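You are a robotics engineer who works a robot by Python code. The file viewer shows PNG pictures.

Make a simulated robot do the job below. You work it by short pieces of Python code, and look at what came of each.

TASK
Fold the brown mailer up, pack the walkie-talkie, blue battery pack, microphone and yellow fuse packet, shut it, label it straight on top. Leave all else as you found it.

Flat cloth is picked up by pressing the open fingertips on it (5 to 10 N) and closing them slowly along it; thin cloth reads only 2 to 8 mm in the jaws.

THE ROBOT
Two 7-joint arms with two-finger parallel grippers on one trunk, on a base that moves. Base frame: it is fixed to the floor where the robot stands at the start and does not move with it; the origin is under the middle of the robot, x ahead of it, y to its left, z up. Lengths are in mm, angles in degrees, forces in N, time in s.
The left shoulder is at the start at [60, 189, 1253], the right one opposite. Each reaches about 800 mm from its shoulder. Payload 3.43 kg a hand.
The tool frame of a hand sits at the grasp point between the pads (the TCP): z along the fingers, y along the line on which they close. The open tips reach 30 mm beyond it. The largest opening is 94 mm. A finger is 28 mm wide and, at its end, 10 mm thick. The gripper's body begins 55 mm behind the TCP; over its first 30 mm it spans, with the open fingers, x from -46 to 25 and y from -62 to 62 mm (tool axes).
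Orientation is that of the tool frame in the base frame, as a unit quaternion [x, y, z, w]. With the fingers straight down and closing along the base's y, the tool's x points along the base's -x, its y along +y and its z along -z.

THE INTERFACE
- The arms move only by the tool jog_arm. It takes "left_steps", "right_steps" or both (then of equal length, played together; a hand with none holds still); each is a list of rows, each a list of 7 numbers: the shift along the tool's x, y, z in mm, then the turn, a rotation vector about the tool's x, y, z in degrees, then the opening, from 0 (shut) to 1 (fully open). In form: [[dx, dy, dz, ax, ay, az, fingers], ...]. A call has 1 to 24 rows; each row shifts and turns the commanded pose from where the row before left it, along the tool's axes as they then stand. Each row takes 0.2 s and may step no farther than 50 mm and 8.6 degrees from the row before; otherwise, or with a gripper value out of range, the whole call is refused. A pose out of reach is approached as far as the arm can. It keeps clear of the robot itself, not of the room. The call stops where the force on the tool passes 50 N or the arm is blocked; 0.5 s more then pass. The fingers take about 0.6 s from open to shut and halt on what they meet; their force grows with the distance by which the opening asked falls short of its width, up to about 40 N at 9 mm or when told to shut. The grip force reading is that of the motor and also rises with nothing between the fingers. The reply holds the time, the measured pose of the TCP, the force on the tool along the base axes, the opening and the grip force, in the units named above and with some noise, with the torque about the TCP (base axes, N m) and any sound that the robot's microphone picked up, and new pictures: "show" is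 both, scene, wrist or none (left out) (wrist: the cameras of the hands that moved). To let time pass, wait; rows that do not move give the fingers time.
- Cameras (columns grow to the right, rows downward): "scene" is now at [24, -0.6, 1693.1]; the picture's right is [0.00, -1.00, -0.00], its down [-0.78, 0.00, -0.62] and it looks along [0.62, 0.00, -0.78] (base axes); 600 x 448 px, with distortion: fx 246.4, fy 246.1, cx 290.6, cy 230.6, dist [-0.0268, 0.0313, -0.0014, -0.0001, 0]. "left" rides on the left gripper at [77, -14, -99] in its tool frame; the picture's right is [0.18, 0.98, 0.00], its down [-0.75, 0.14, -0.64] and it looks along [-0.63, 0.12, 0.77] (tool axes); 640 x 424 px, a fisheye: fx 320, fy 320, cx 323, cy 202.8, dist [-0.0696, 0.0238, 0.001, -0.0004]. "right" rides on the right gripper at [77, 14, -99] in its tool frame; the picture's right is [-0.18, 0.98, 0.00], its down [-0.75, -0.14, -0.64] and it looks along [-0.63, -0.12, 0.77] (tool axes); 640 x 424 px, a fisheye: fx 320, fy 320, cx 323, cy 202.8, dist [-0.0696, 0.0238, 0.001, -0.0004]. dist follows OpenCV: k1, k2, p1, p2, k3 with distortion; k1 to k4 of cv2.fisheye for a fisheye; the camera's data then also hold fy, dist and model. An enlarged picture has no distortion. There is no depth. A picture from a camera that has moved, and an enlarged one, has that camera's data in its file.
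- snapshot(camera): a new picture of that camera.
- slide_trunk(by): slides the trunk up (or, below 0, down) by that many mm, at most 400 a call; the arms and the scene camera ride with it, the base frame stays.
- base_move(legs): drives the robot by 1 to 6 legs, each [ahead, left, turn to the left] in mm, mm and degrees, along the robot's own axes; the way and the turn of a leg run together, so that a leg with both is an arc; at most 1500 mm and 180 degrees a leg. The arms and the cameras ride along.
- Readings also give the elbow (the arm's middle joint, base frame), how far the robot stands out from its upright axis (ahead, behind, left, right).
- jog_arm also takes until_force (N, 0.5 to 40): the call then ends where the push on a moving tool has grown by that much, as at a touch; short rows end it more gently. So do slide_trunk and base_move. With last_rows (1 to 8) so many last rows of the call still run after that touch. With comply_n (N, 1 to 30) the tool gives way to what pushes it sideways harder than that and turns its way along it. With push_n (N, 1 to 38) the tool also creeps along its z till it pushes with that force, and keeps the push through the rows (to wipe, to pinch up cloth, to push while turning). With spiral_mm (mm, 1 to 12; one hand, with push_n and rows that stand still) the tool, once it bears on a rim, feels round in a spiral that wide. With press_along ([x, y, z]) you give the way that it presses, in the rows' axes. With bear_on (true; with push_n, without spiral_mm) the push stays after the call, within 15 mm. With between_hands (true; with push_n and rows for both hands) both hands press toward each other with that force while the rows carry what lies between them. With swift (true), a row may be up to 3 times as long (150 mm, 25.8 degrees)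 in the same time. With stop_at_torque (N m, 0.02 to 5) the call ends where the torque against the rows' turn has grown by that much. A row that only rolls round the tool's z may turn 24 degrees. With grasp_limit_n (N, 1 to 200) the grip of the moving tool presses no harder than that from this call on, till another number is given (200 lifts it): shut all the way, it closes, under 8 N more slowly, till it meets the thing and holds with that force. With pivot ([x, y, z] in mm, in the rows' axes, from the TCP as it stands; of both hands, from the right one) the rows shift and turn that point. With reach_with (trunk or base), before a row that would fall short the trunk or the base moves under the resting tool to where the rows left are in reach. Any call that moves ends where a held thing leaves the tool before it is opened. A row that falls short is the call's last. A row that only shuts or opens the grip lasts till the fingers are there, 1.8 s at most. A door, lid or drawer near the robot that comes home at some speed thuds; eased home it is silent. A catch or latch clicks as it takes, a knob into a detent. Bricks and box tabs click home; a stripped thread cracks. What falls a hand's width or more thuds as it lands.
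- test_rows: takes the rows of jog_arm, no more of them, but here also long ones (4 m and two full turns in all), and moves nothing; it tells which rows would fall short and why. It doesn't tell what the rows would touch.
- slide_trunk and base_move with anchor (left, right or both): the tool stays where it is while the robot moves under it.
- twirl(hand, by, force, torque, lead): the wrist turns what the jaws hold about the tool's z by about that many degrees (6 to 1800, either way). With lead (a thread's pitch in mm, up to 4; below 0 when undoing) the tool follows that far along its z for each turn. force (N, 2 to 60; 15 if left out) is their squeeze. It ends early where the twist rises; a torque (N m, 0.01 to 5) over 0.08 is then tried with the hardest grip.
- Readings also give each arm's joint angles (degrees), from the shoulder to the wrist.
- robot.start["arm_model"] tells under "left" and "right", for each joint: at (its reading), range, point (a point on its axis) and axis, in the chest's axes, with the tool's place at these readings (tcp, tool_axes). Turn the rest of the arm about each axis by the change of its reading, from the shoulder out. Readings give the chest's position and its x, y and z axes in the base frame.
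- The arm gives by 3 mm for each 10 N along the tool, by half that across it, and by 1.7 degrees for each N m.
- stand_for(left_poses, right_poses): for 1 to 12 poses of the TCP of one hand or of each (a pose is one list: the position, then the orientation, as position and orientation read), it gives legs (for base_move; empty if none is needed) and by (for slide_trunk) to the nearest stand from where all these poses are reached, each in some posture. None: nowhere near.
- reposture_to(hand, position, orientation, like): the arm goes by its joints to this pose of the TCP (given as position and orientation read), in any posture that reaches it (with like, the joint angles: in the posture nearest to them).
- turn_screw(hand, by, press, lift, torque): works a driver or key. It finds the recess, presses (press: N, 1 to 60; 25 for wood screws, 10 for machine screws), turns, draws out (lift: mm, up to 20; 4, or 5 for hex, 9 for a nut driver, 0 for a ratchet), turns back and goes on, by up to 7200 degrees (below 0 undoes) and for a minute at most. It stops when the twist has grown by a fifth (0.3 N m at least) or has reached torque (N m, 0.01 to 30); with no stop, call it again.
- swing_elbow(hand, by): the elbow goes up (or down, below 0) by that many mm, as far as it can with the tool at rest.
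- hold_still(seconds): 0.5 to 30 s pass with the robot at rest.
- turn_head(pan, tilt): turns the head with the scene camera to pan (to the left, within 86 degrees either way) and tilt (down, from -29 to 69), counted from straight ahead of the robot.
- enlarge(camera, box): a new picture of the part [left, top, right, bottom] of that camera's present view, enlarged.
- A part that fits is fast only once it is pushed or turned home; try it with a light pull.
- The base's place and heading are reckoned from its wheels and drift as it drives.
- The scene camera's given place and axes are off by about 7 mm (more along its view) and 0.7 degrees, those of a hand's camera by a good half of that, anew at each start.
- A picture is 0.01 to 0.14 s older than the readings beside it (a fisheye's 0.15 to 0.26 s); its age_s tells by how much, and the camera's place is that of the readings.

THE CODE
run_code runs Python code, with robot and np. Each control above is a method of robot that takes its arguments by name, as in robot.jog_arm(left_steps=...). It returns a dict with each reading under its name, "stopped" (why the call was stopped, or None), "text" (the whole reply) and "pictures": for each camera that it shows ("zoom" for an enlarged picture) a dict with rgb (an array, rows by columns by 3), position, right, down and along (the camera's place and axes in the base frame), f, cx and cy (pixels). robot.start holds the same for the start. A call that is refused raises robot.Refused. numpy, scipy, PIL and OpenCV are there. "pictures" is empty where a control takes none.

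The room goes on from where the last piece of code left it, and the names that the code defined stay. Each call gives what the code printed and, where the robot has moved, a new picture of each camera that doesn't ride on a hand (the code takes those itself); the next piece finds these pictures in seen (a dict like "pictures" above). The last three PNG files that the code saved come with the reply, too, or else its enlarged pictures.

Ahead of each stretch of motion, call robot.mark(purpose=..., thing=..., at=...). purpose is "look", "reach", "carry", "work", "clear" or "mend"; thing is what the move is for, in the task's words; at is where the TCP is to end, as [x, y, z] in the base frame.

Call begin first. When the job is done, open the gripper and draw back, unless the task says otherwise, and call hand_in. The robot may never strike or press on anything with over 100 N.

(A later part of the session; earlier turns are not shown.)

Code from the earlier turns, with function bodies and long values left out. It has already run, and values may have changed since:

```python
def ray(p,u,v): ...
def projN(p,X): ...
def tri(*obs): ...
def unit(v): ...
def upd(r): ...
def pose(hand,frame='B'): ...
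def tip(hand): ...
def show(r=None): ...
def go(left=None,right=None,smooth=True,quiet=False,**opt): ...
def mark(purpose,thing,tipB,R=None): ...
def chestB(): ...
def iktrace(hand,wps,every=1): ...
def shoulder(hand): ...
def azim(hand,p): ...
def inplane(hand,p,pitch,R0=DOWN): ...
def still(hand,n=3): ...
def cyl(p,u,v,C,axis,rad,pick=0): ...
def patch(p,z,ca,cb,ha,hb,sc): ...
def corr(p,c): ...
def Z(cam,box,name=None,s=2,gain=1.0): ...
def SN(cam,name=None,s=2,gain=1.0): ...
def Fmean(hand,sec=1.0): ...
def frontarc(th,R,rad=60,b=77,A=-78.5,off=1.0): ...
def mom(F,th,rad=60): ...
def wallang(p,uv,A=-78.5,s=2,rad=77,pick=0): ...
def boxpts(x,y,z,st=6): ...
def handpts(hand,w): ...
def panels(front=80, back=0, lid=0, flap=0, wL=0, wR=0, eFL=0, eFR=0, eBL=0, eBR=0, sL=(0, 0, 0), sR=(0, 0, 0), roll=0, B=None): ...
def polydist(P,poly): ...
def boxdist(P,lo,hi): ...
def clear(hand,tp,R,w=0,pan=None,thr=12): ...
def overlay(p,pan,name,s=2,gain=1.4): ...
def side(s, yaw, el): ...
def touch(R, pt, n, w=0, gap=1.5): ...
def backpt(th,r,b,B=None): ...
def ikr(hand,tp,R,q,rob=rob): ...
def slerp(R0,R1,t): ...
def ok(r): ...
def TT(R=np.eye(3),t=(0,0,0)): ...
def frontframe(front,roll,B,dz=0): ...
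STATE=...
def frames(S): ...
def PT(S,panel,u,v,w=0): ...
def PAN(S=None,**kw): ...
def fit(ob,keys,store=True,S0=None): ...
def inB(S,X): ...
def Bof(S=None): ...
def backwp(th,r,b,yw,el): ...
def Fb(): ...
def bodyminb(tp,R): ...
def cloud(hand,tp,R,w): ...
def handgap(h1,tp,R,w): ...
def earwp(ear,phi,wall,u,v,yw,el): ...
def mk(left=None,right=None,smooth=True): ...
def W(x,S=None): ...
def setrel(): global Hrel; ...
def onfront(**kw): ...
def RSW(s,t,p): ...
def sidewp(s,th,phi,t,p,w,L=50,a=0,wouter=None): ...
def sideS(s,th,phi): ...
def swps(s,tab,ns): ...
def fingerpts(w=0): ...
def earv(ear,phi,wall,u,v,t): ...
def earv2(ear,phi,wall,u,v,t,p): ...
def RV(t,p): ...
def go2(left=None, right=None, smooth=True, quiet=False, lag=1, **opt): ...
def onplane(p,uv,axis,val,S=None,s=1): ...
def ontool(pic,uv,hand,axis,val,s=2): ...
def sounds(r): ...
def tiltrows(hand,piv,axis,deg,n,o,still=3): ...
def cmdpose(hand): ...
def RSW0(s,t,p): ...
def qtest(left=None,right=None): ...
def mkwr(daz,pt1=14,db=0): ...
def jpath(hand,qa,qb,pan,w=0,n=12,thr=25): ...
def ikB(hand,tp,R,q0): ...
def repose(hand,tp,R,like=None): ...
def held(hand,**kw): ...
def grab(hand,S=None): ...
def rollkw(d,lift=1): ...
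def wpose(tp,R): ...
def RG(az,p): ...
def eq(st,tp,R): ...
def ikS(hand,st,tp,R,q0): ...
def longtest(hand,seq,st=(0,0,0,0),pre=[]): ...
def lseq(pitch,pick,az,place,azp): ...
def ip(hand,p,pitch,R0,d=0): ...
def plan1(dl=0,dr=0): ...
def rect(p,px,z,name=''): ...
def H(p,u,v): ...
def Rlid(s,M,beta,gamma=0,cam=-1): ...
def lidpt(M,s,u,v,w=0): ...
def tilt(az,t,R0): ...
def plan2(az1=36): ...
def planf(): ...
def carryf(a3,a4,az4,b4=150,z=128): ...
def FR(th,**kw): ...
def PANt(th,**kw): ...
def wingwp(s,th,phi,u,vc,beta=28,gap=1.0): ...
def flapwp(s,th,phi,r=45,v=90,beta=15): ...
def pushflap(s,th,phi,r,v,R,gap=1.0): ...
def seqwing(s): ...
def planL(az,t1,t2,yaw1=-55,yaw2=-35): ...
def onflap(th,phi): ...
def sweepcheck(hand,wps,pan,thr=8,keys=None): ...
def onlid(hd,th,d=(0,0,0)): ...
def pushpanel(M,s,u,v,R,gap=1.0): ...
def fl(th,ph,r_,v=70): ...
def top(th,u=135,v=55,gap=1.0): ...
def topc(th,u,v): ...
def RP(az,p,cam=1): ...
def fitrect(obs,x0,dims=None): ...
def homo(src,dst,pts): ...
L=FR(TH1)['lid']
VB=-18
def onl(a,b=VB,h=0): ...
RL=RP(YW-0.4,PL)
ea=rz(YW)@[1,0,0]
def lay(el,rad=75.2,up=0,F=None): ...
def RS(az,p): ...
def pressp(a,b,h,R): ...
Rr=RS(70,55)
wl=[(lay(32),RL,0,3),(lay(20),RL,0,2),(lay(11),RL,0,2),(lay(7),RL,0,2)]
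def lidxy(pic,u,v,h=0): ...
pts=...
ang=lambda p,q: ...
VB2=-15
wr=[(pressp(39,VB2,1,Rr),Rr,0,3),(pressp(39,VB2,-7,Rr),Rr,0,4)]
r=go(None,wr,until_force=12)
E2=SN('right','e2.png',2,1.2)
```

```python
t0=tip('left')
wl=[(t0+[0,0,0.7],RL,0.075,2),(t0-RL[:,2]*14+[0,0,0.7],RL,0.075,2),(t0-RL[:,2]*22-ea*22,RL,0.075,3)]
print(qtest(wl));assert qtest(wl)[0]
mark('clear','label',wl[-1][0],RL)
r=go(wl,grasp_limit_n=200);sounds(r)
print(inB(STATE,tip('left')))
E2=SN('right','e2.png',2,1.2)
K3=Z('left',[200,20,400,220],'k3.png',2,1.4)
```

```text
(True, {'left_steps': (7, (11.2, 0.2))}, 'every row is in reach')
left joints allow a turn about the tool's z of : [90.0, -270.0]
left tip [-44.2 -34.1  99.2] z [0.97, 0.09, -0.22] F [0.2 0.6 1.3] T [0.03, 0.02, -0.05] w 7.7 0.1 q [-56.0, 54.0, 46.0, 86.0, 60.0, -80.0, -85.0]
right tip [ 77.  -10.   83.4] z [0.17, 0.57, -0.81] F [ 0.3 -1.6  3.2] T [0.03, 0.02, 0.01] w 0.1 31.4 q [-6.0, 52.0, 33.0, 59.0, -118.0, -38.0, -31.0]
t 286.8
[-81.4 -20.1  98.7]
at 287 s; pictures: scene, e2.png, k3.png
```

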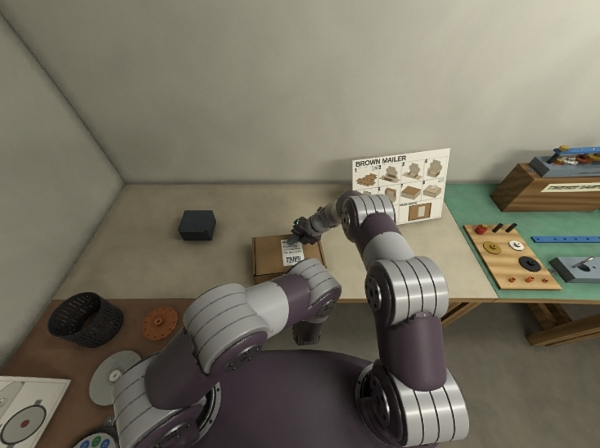

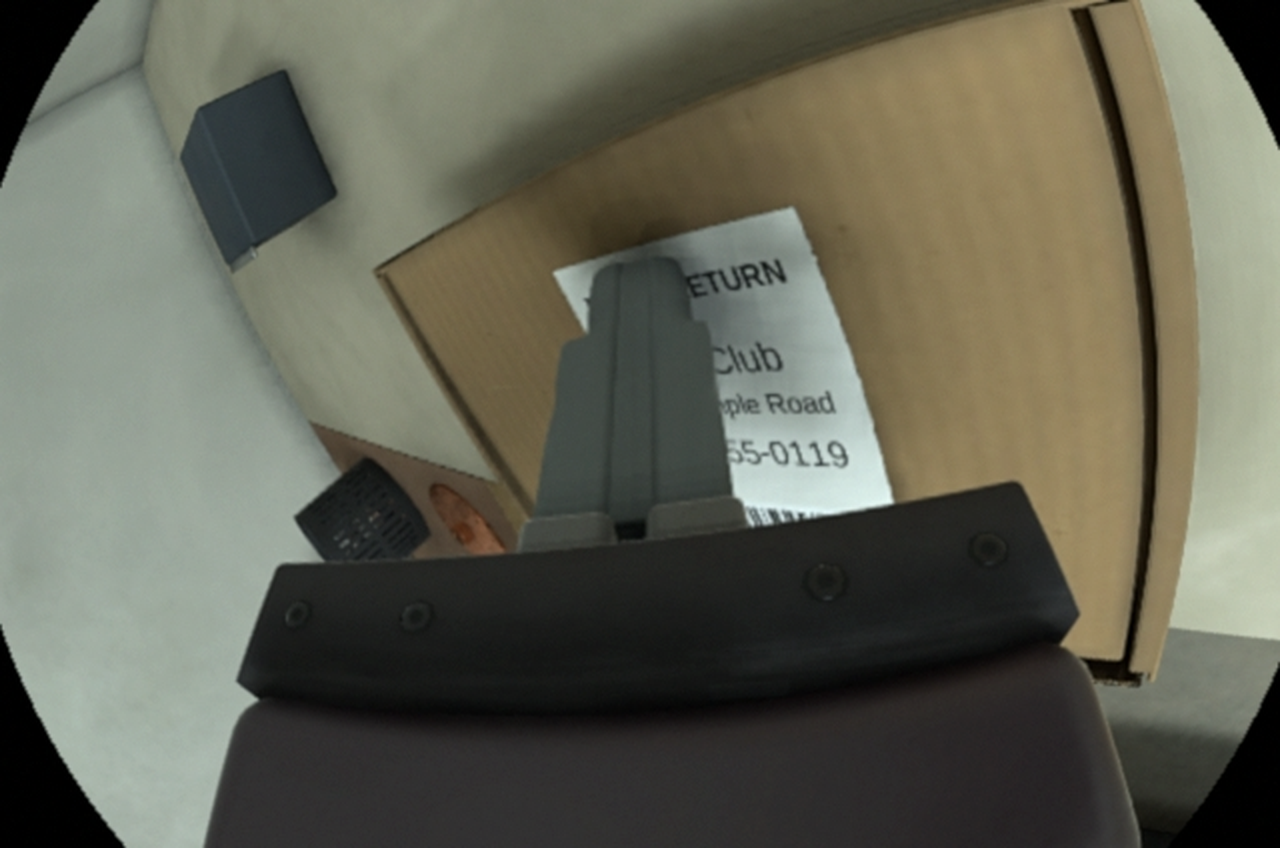

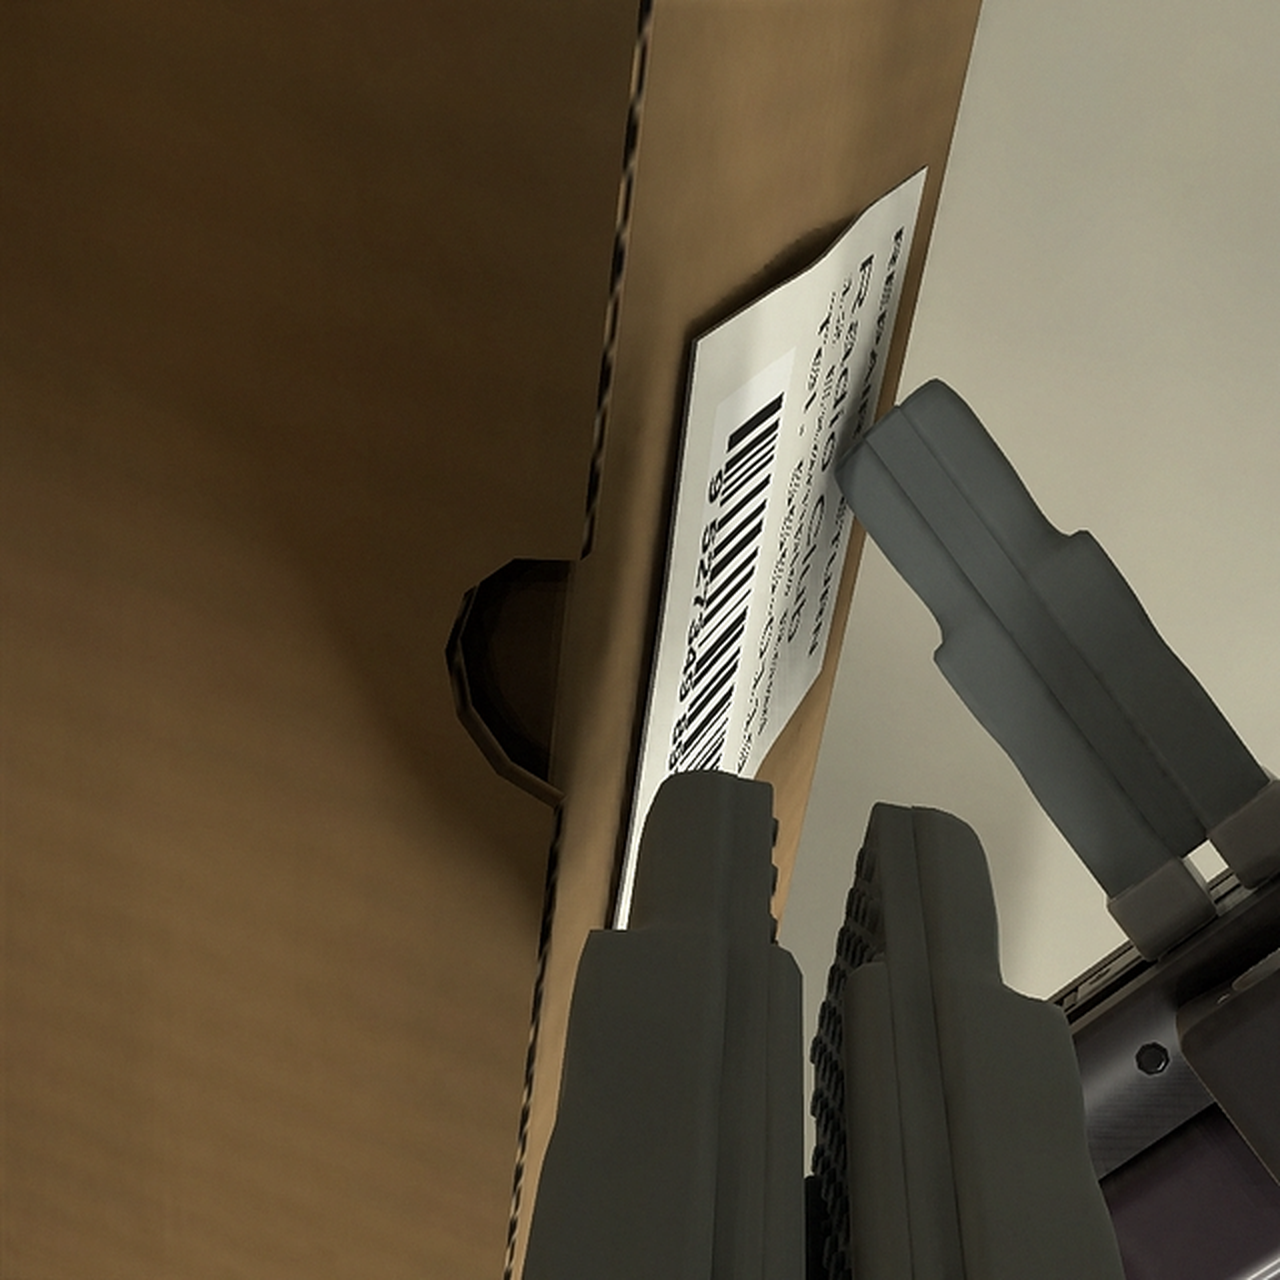

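```python
wl=[(W((-99,-19,89)),RL,0.075,2),(W((-97,-18,64)),RL,0.075,2),(W((-90.5,-18,57)),RL,0.075,2)]
print(qtest(wl));sweepcheck('left',wl,PAN(),8,['lid','front']);assert qtest(wl)[0]
mark('reach','brown mailer',wl[-1][0],RL)
r=go(wl);sounds(r)
p,R=pose('right');d=R.T@(L[:3,0]*82/14);dn=R.T@L[:3,2]
steps=[[0,0,0,0,0,0,0]]*2+[[*map(float,d),0,0,0,0]]*14+[[0,0,0,0,0,0,0]]*2
print(robot.test_rows(right_steps=steps)['text'][:100])
mark('work','label',tip('right')+L[:3,0]*82,R)
r=upd(robot.jog_arm(right_steps=steps,push_n=9,press_along=[float(x) for x in dn]));show(r);sounds(r)
print(inB(STATE,tip('left')),inB(STATE,tip('right')))
E2=SN('right','e2.png',2,1.2)
K1=SN('left','k1.png',2,1.2)
E1=Z('scene',[245,215,335,282],'e1.png',2,1.3)
```

```text
(True, {'left_steps': (6, (13.0, 0.1))}, 'every row is in reach')
4 [-59.9 -33.7  64. ] {'tip/front': 6}
5 [-57.4 -33.3  59.1] {'tip/front': 4}
6 [-53.5 -33.1  57. ] {'tip/front': 0}
left joints allow a turn about the tool's z of : [90.0, -260.0]
left tip [-54.5 -32.8  56.8] z [0.97, 0.1, -0.22] F [-1.9 -1.   0.2] T [0.03, -0.06, -0.03] w 7.7 0.2 q [-57.0, 63.0, 45.0, 78.0, 62.0, -80.0, -84.0]
right tip [ 77.1 -10.   83.5] z [0.17, 0.56, -0.81] F [ 2.1 -0.4  2.6] T [0.01, -0.0, -0.02] w 0.1 30.9 q [-6.0, 52.0, 33.0, 59.0, -118.0, -38.0, -31.0]
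t 288.3
every row is in reach
left_mean force : [-1.5, -0.49, 0.4]
right_mean force : [6.93, 2.89, 8.32]
right joints allow a turn about the tool's z of : [240.0, -150.0]
left tip [-55.2 -32.1  56.9] z [0.97, 0.1, -0.22] F [-1.5  0.4  0.5] T [0.02, -0.04, 0.0] w 7.8 0.1 q [-57.0, 63.0, 45.0, 78.0, 62.0, -80.0, -84.0]
right tip [  0.2 -18.7  81.8] z [0.18, 0.56, -0.81] F [7.2 1.3 7.9] T [0.13, -0.19, -0.09] w 0.1 31.2 q [-7.0, 34.0, 50.0, 71.0, -102.0, -33.0, -51.0]
t 292.1
[-92.1 -16.9  56.4] [-35.6  -9.4  81.3]
at 292 s; pictures: scene, e2.png, k1.png, e1.png
```

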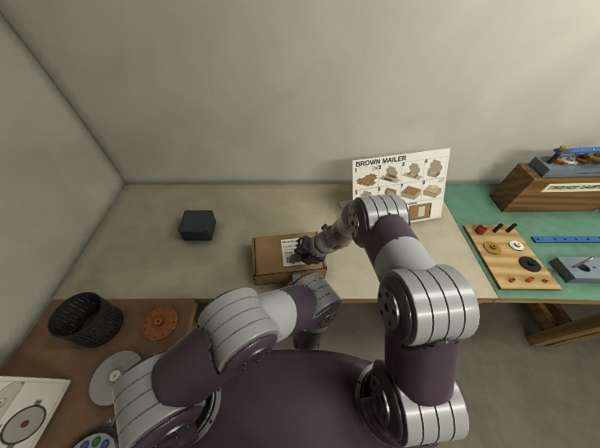

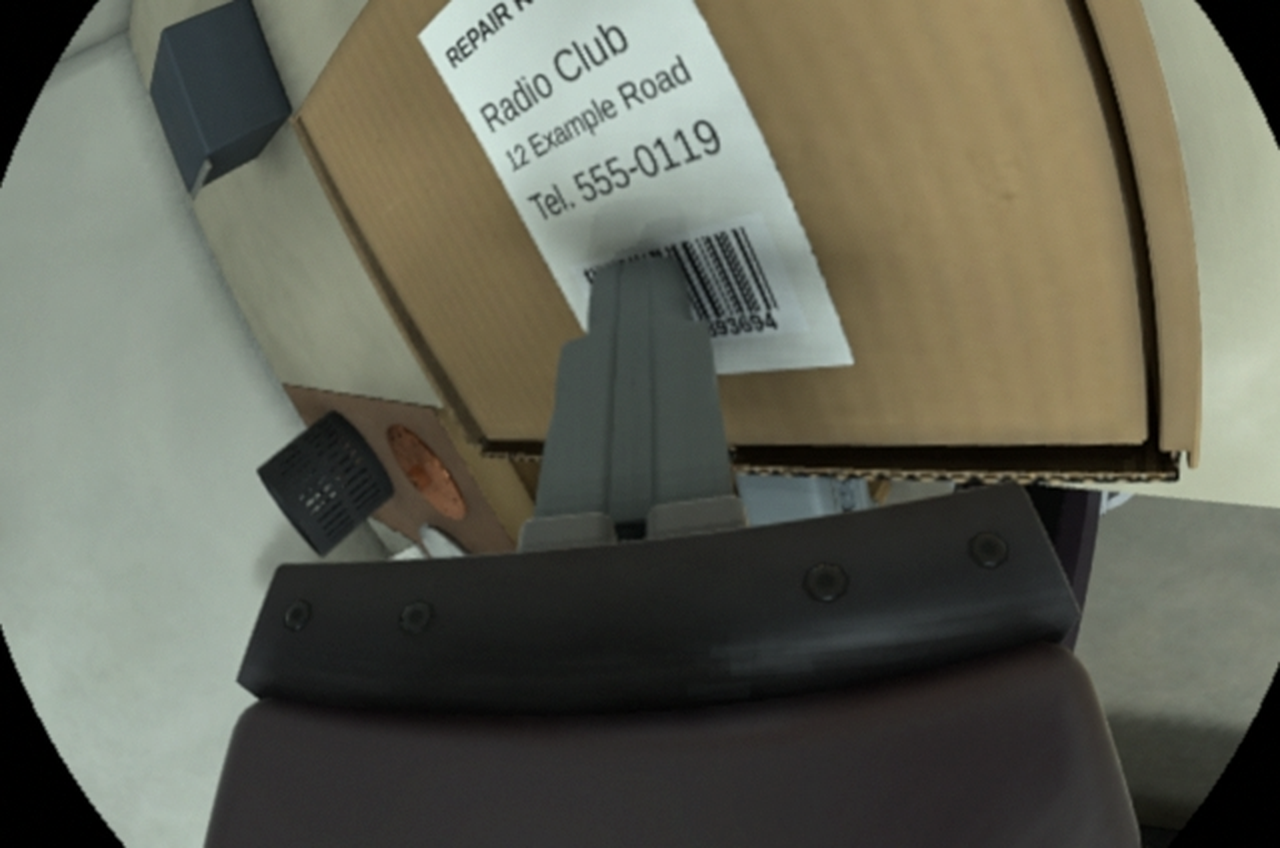

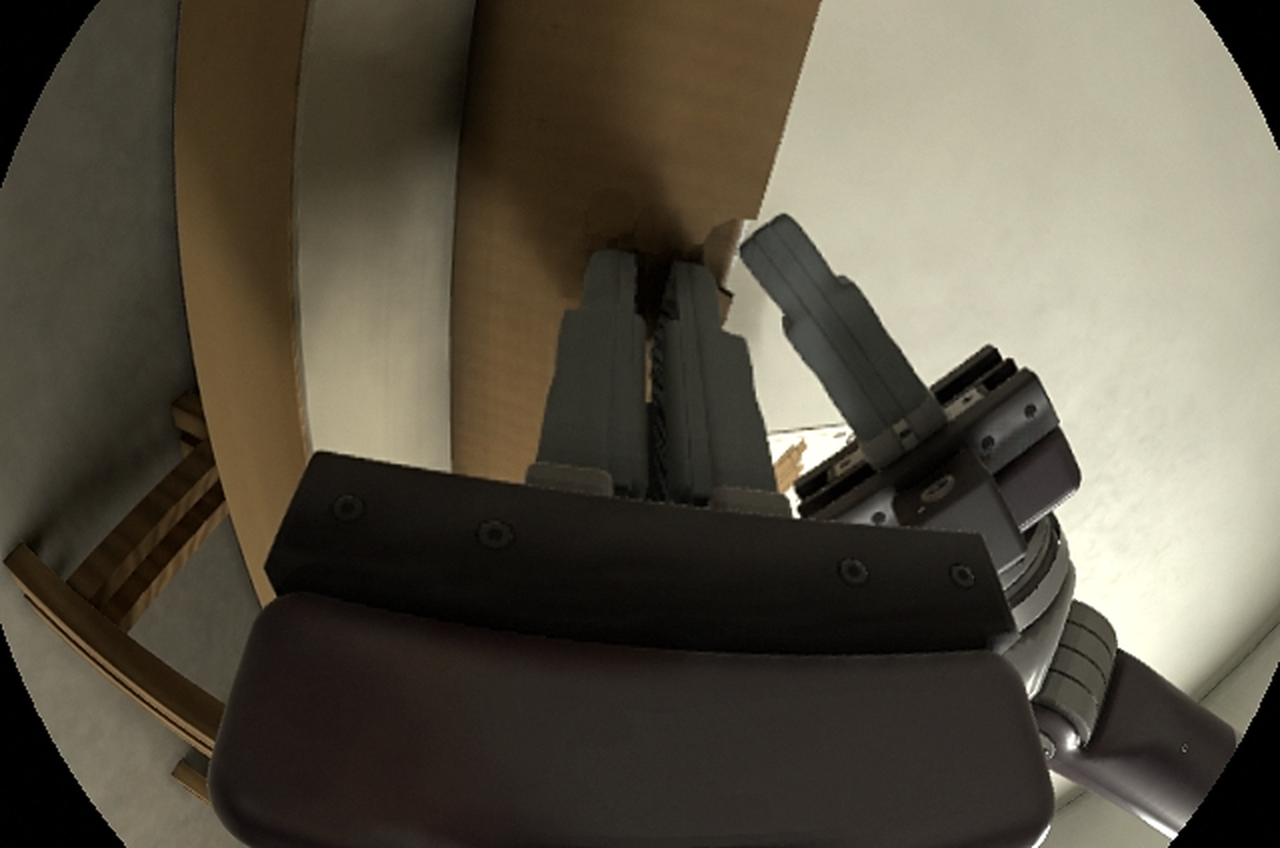

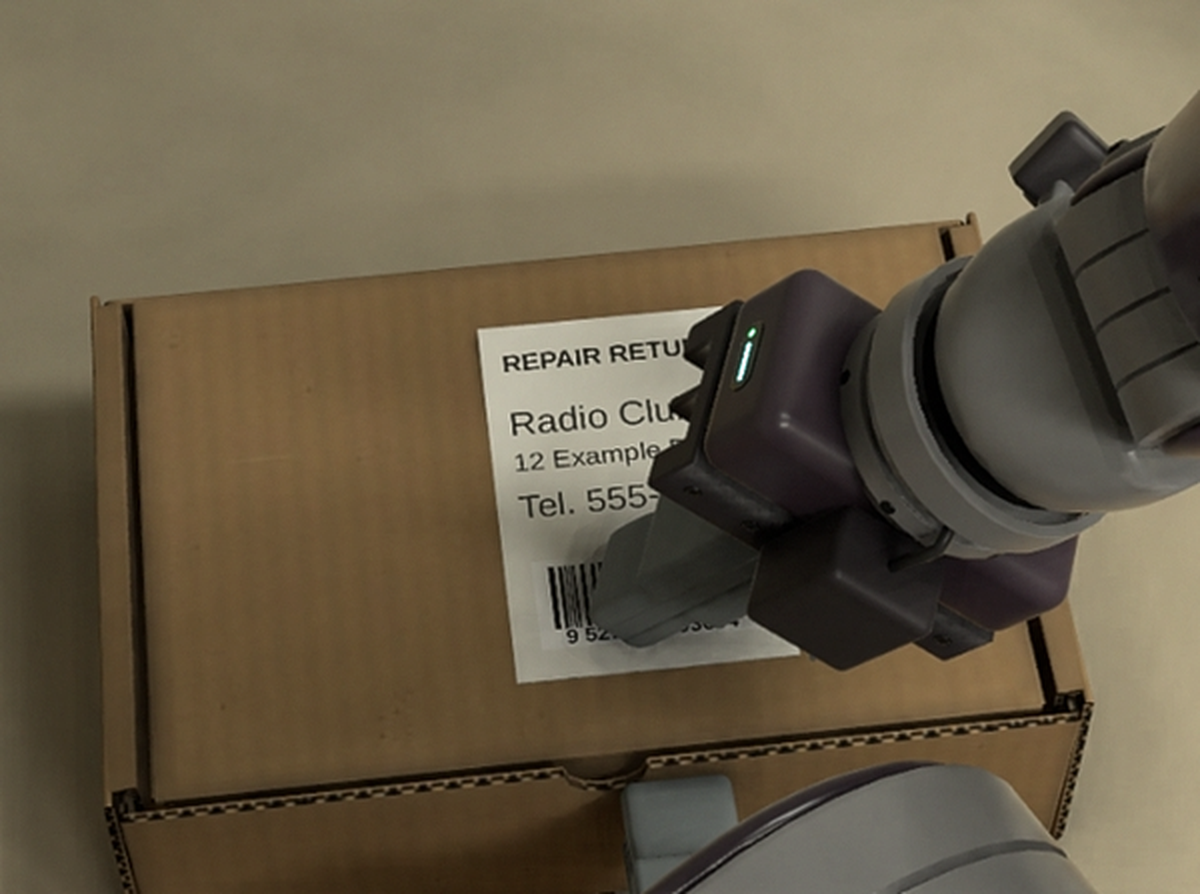

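```python
tr=tip('right')
wr=[(tr+[1,-6,22],Rr,0,2),(np.array([-5,-130,170.]),Rr,0.6,5),(np.array([-15,-240,200.]),Rr,1.0,6)]
wl=[(W((-112,-14,80)),RL,0.1,2),(np.array([-72,50,150.]),RL,0.5,4),(np.array([-50,260,170.]),RL,1.0,7)]
print(qtest(wl,wr));sweepcheck('left',wl,PAN(),12,['lid','front','rimL']);sweepcheck('right',wr,PAN(),12,['lid','front','rimR'])
assert qtest(wl,wr)[0]
mark('clear','brown mailer',wr[-1][0],Rr)
r=go2(wl,wr);sounds(r)
E1=Z('scene',[245,222,335,290],'e1.png',2,1.3)
K1=SN('left');E2=SN('right','e2.png',2,1.2)
cs=np.array([onl(58,25),onl(58,-55),onl(-57,25),onl(-57,-55)]);uv=projN(K1,cs);print(uv)
K1=SN('left','k1.png',2,1.2)
```

```text
(True, {'left_steps': (13, (35.6, 0.1)), 'right_steps': (13, (29.4, 0.3))}, 'every row is in reach')
1 [  0.9 -20.5  92.4] {'tip/lid': 10}
left joints allow a turn about the tool's z of : [70.0, -270.0]
right joints allow a turn about the tool's z of : [220.0, -130.0]
left tip [-47.7 259.2 167. ] z [0.97, 0.09, -0.23] F [-0.6 -0.7  0.4] T [0.01, 0.02, 0.0] w 93.3 0.1 q [19.0, 34.0, 58.0, 112.0, -14.0, -100.0, -96.0]
right tip [ -17.7 -239.7  197.4] z [0.16, 0.56, -0.81] F [-0.5  1.  -0.4] T [-0.01, 0.0, -0.04] w 94.0 0.0 q [25.0, 26.0, 36.0, 80.0, -135.0, -54.0, -44.0]
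t 296.0
[[243.2 250.8]
 [243.7 283.8]
 [203.1 320.4]
 [211.1 345.9]]
at 296 s; pictures: scene, e1.png, e2.png, k1.png
```

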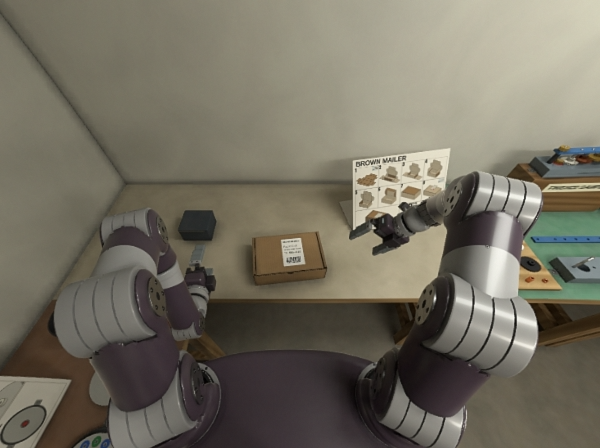

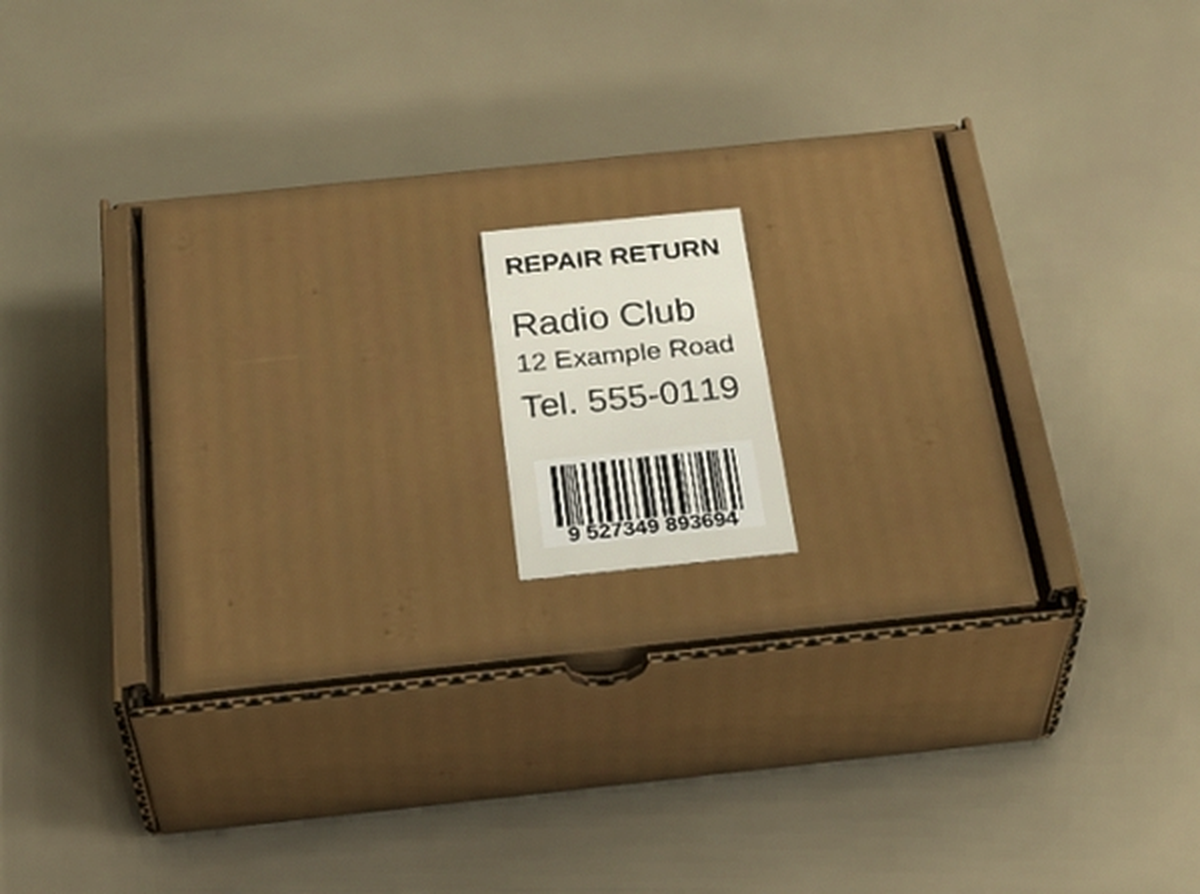

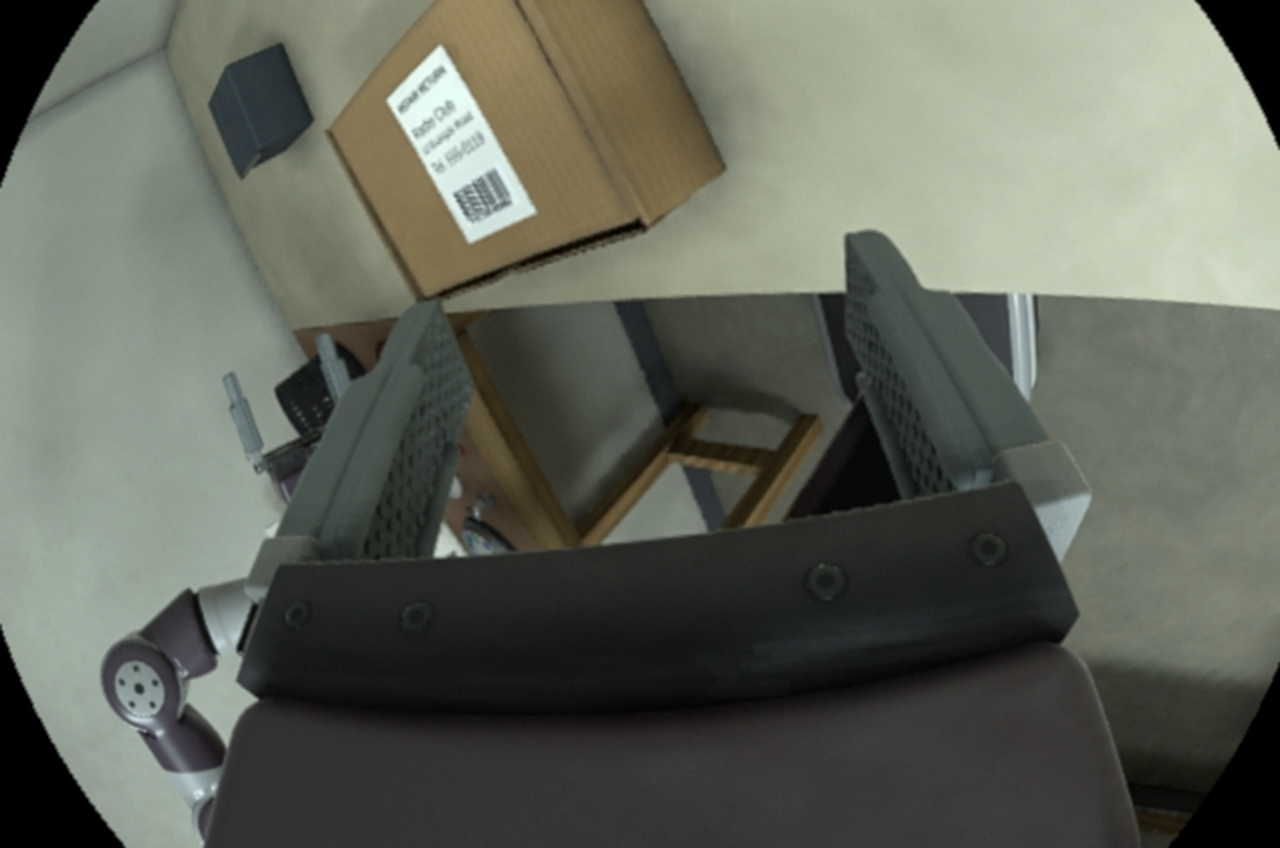

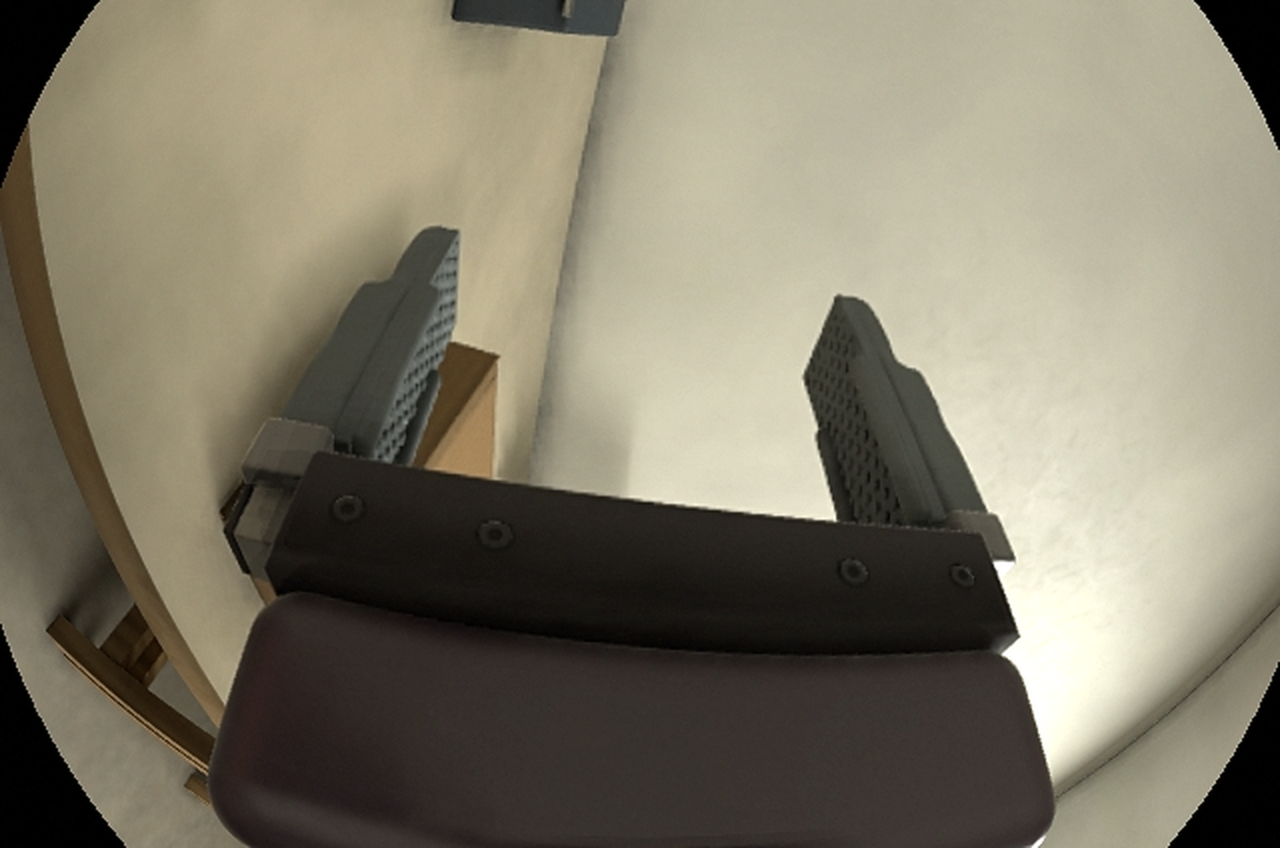

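```python
a=homo([(142,207),(934,131),(1038,604),(160,696)],[(80,117),(80,-117),(-80,-117),(-80,117)],[(481,233),(740,208),(798,552),(520,580)]);print(a,a.mean(0))
print('long edges',np.degrees(np.arctan2(*(a[0]-a[3])[::-1])),np.degrees(np.arctan2(*(a[1]-a[2])[::-1])))
ob=[(E1,(133,716),'front',-77.3,125.5,0),(E1,(1075,615),'front',-77.3,-125.5,0),(E1,(154,833),'base',-82,127,-1),(E1,(1048,737),'base',-82,-127,-1),
(E1,(142,207),'lid',0,117,-1),(E1,(934,131),'lid',0,-117,-1),(E1,(160,696),'lid',160,117,-1),(E1,(1038,604),'lid',160,-117,-1)]
fit(ob,['a','b','yaw','lid','front']);print('lid angle',180-STATE['back']-STATE['lid'])
Z1=Z('right',[180,10,290,130],'z1.png',2,1.1)
Z2=Z('right',[150,0,380,170],'z2.png',2,1.1)
S1=SN('scene','s1.png',2,1.2)
```

```text
[[ 59.   19.6]
 [ 58.9 -56.1]
 [-56.7 -55.8]
 [-56.5  19.6]] [  1.2 -18.2]
long edges -0.022575703 -0.16134906
{'a': 34.2, 'b': -5.4, 'yaw': 6.1, 'lid': 92.4, 'front': 86.8} res [1.  0.4 1.8 1.5 1.9 1.5 0.8 0.1]
lid angle -2.2309044725826936
at 296 s; pictures: z1.png, z2.png, s1.png
```

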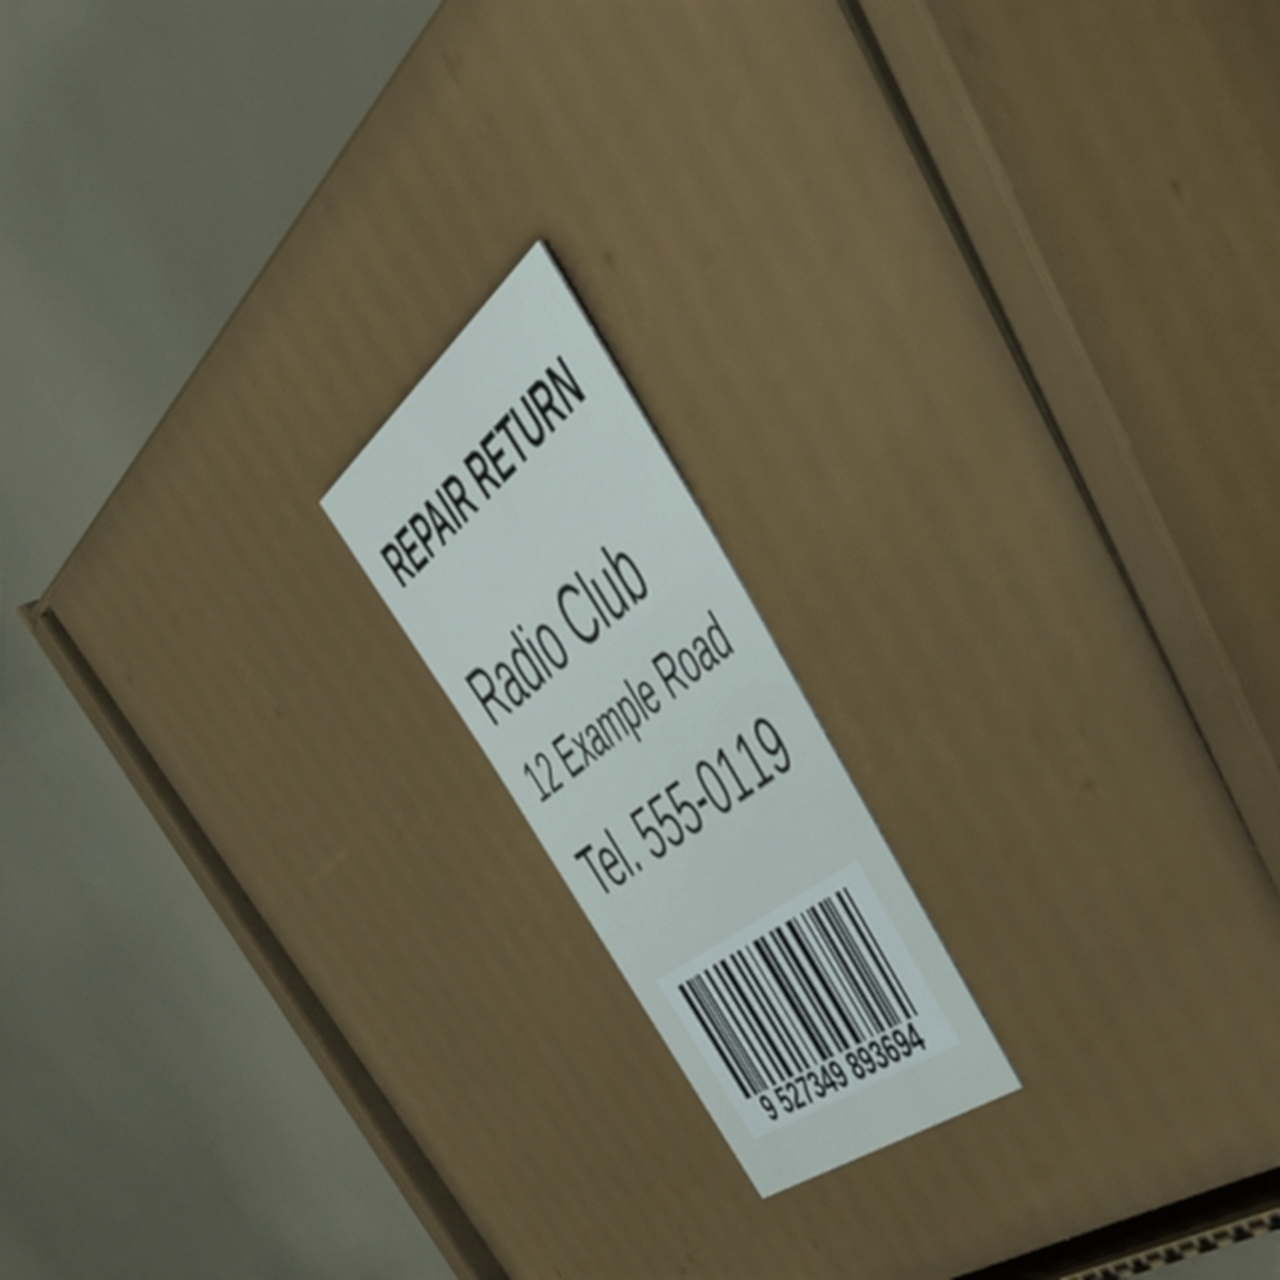

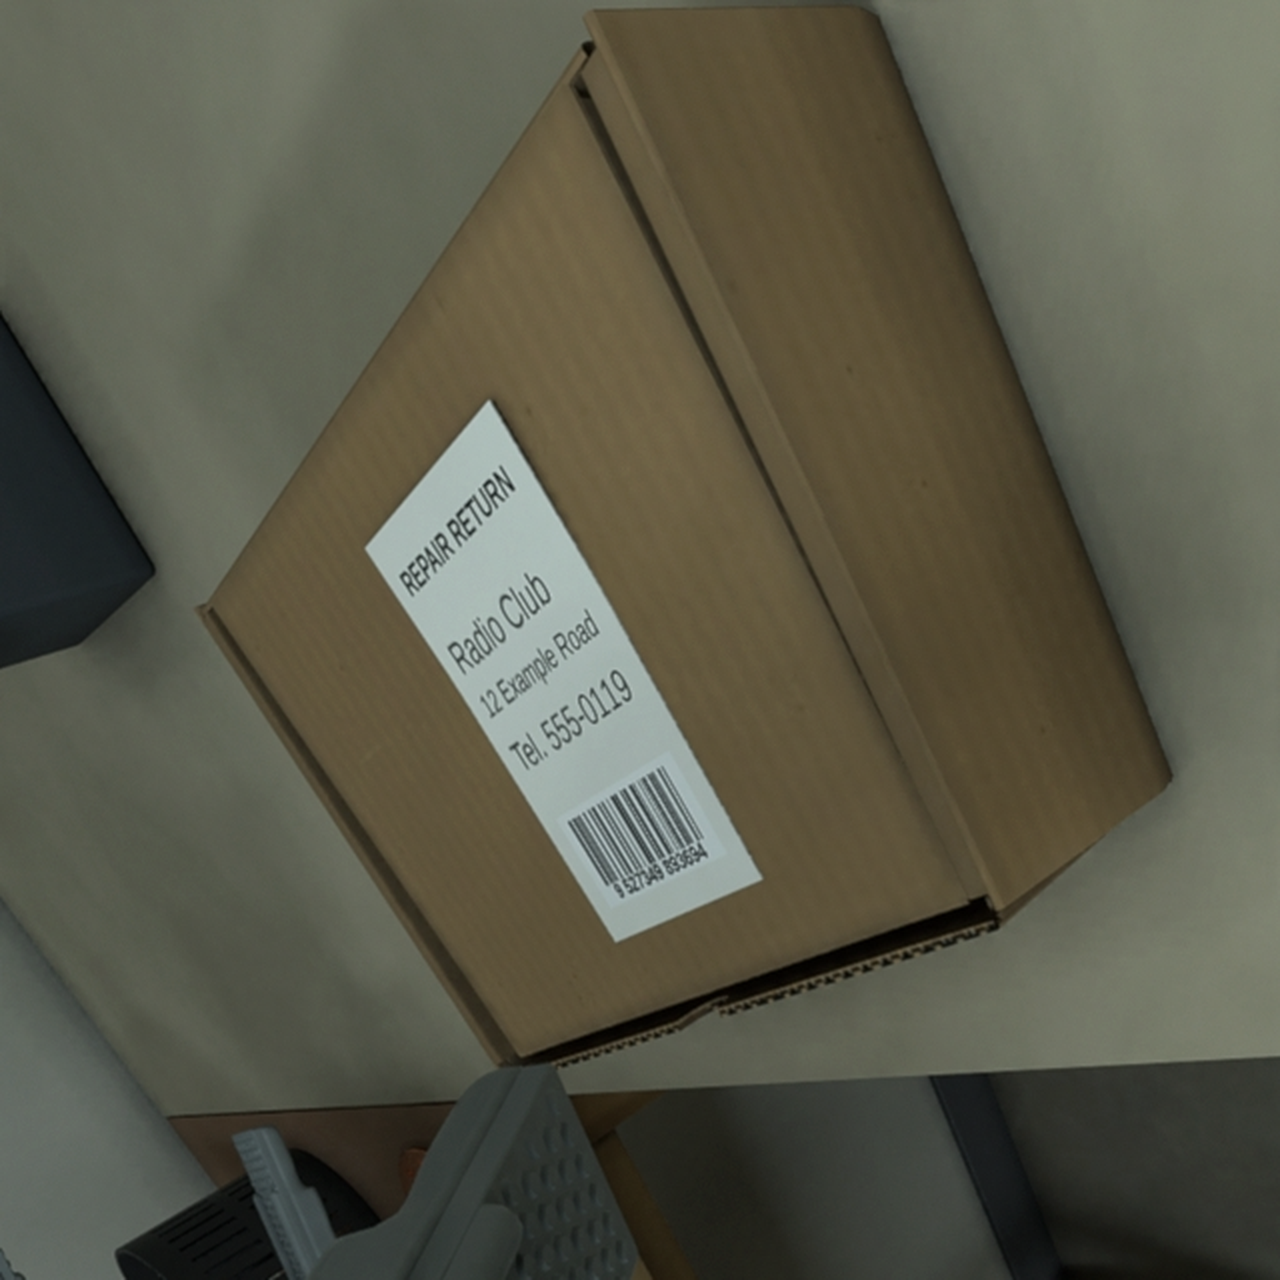

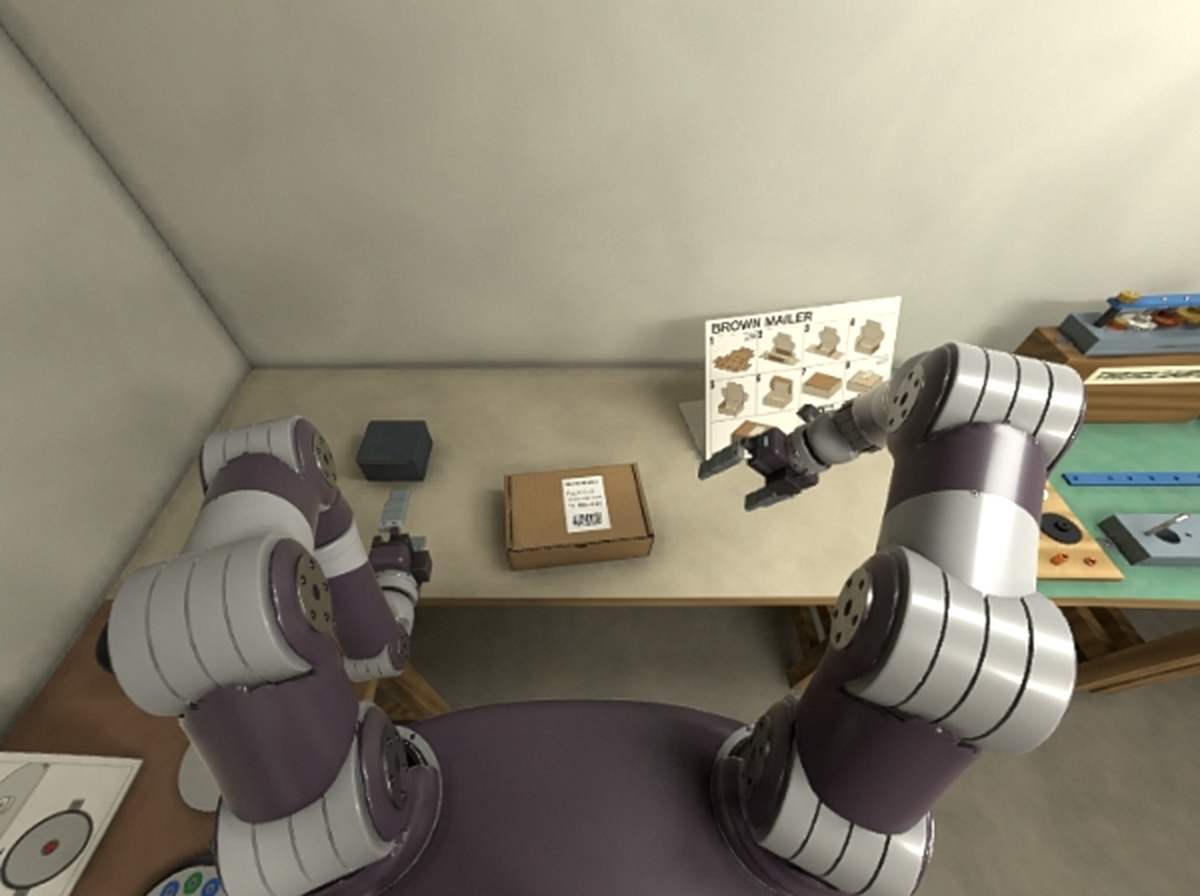

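```python
Z3=Z('scene',[276,234,310,268],'z3.png',2,1.3)
Z4=Z('right',[205,12,245,62],'z4.png',2,1.3)
L=FR(180-STATE['back']-STATE['lid'])['lid'];Li=np.linalg.inv(L)
for n,a_,b_ in [('farL',(319,502),(481,233)),('farR',(540,239),(740,208)),('nearR',(1021,1087),(798,552)),('nearL',(762,1198),(520,580))]:
    X,e=tri(H(Z1,*a_),H(E1,*b_));print(n,(Li@np.r_[X,1])[:3],np.round(e,1))
for n,a_,b_ in [('lidBL',(214,609),(142,207)),('lidBR',(571,82),(934,131)),('lidFR',(968,899),(1038,604)),('lidFL',(521,1056),(160,696))]:
    X,e=tri(H(Z2,*a_),H(E1,*b_));print(n,(Li@np.r_[X,1])[:3],np.round(e,1))
# straightness of the label's long edges in the undistorted hand picture
g=Z1['rgb'].astype(float);wh=g[...,2]
from scipy.ndimage import map_coordinates
for nm,p0,p1,sg in [('right',(540,239),(1021,1087),1),('left',(319,502),(762,1198),-1)]:
    p0=(np.array(p0)+.5)/2-.5;p1=(np.array(p1)+.5)/2-.5;d=unit(p1-p0);nn=sg*np.array([d[1],-d[0]]);out=[]
    for t in np.linspace(0.03,0.97,13):
        s=np.arange(-10,10,0.1);c=p0+(p1-p0)*t;v=np.mean([map_coordinates(wh,[(c+k*d)[1]+s*nn[1],(c+k*d)[0]+s*nn[0]],order=1) for k in range(-4,5)],0)
        th=(v[:20].mean()+v[-20:].mean())/2;out.append(s[np.argmax(v<th)])
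    print(nm,np.round(out,1))
print(Z1['f'],np.linalg.norm(Z1['position']-onl(0)))
```

```text
farL [27.1 20.1 -7.1] [0.1 0.1]
farR [ 26.7 -55.4  -6.3] [0.3 0.3]
nearR [140.1 -54.7  -6.7] [0. 0.]
nearL [140.3  20.5  -7.5] [0. 0.]
lidBL [  5.9 116.8  -5.2] [0.5 0.5]
lidBR [   3.7 -117.    -2.9] [0.5 0.5]
lidFR [ 162.  -116.    -5.2] [0.3 0.3]
lidFL [163.5 117.1  -7.4] [0.2 0.2]
right [-0.4  0.3  1.   1.7  2.5  2.6  2.2  2.   1.7  1.5  1.2  0.9  0.7]
left [-0.  -0.6 -1.2 -1.8 -2.4 -2.4 -1.9 -1.6 -1.3 -0.9 -0.6 -0.3 -0. ]
1154.3 386.26455966185415
at 296 s; pictures: z3.png, z4.png
```

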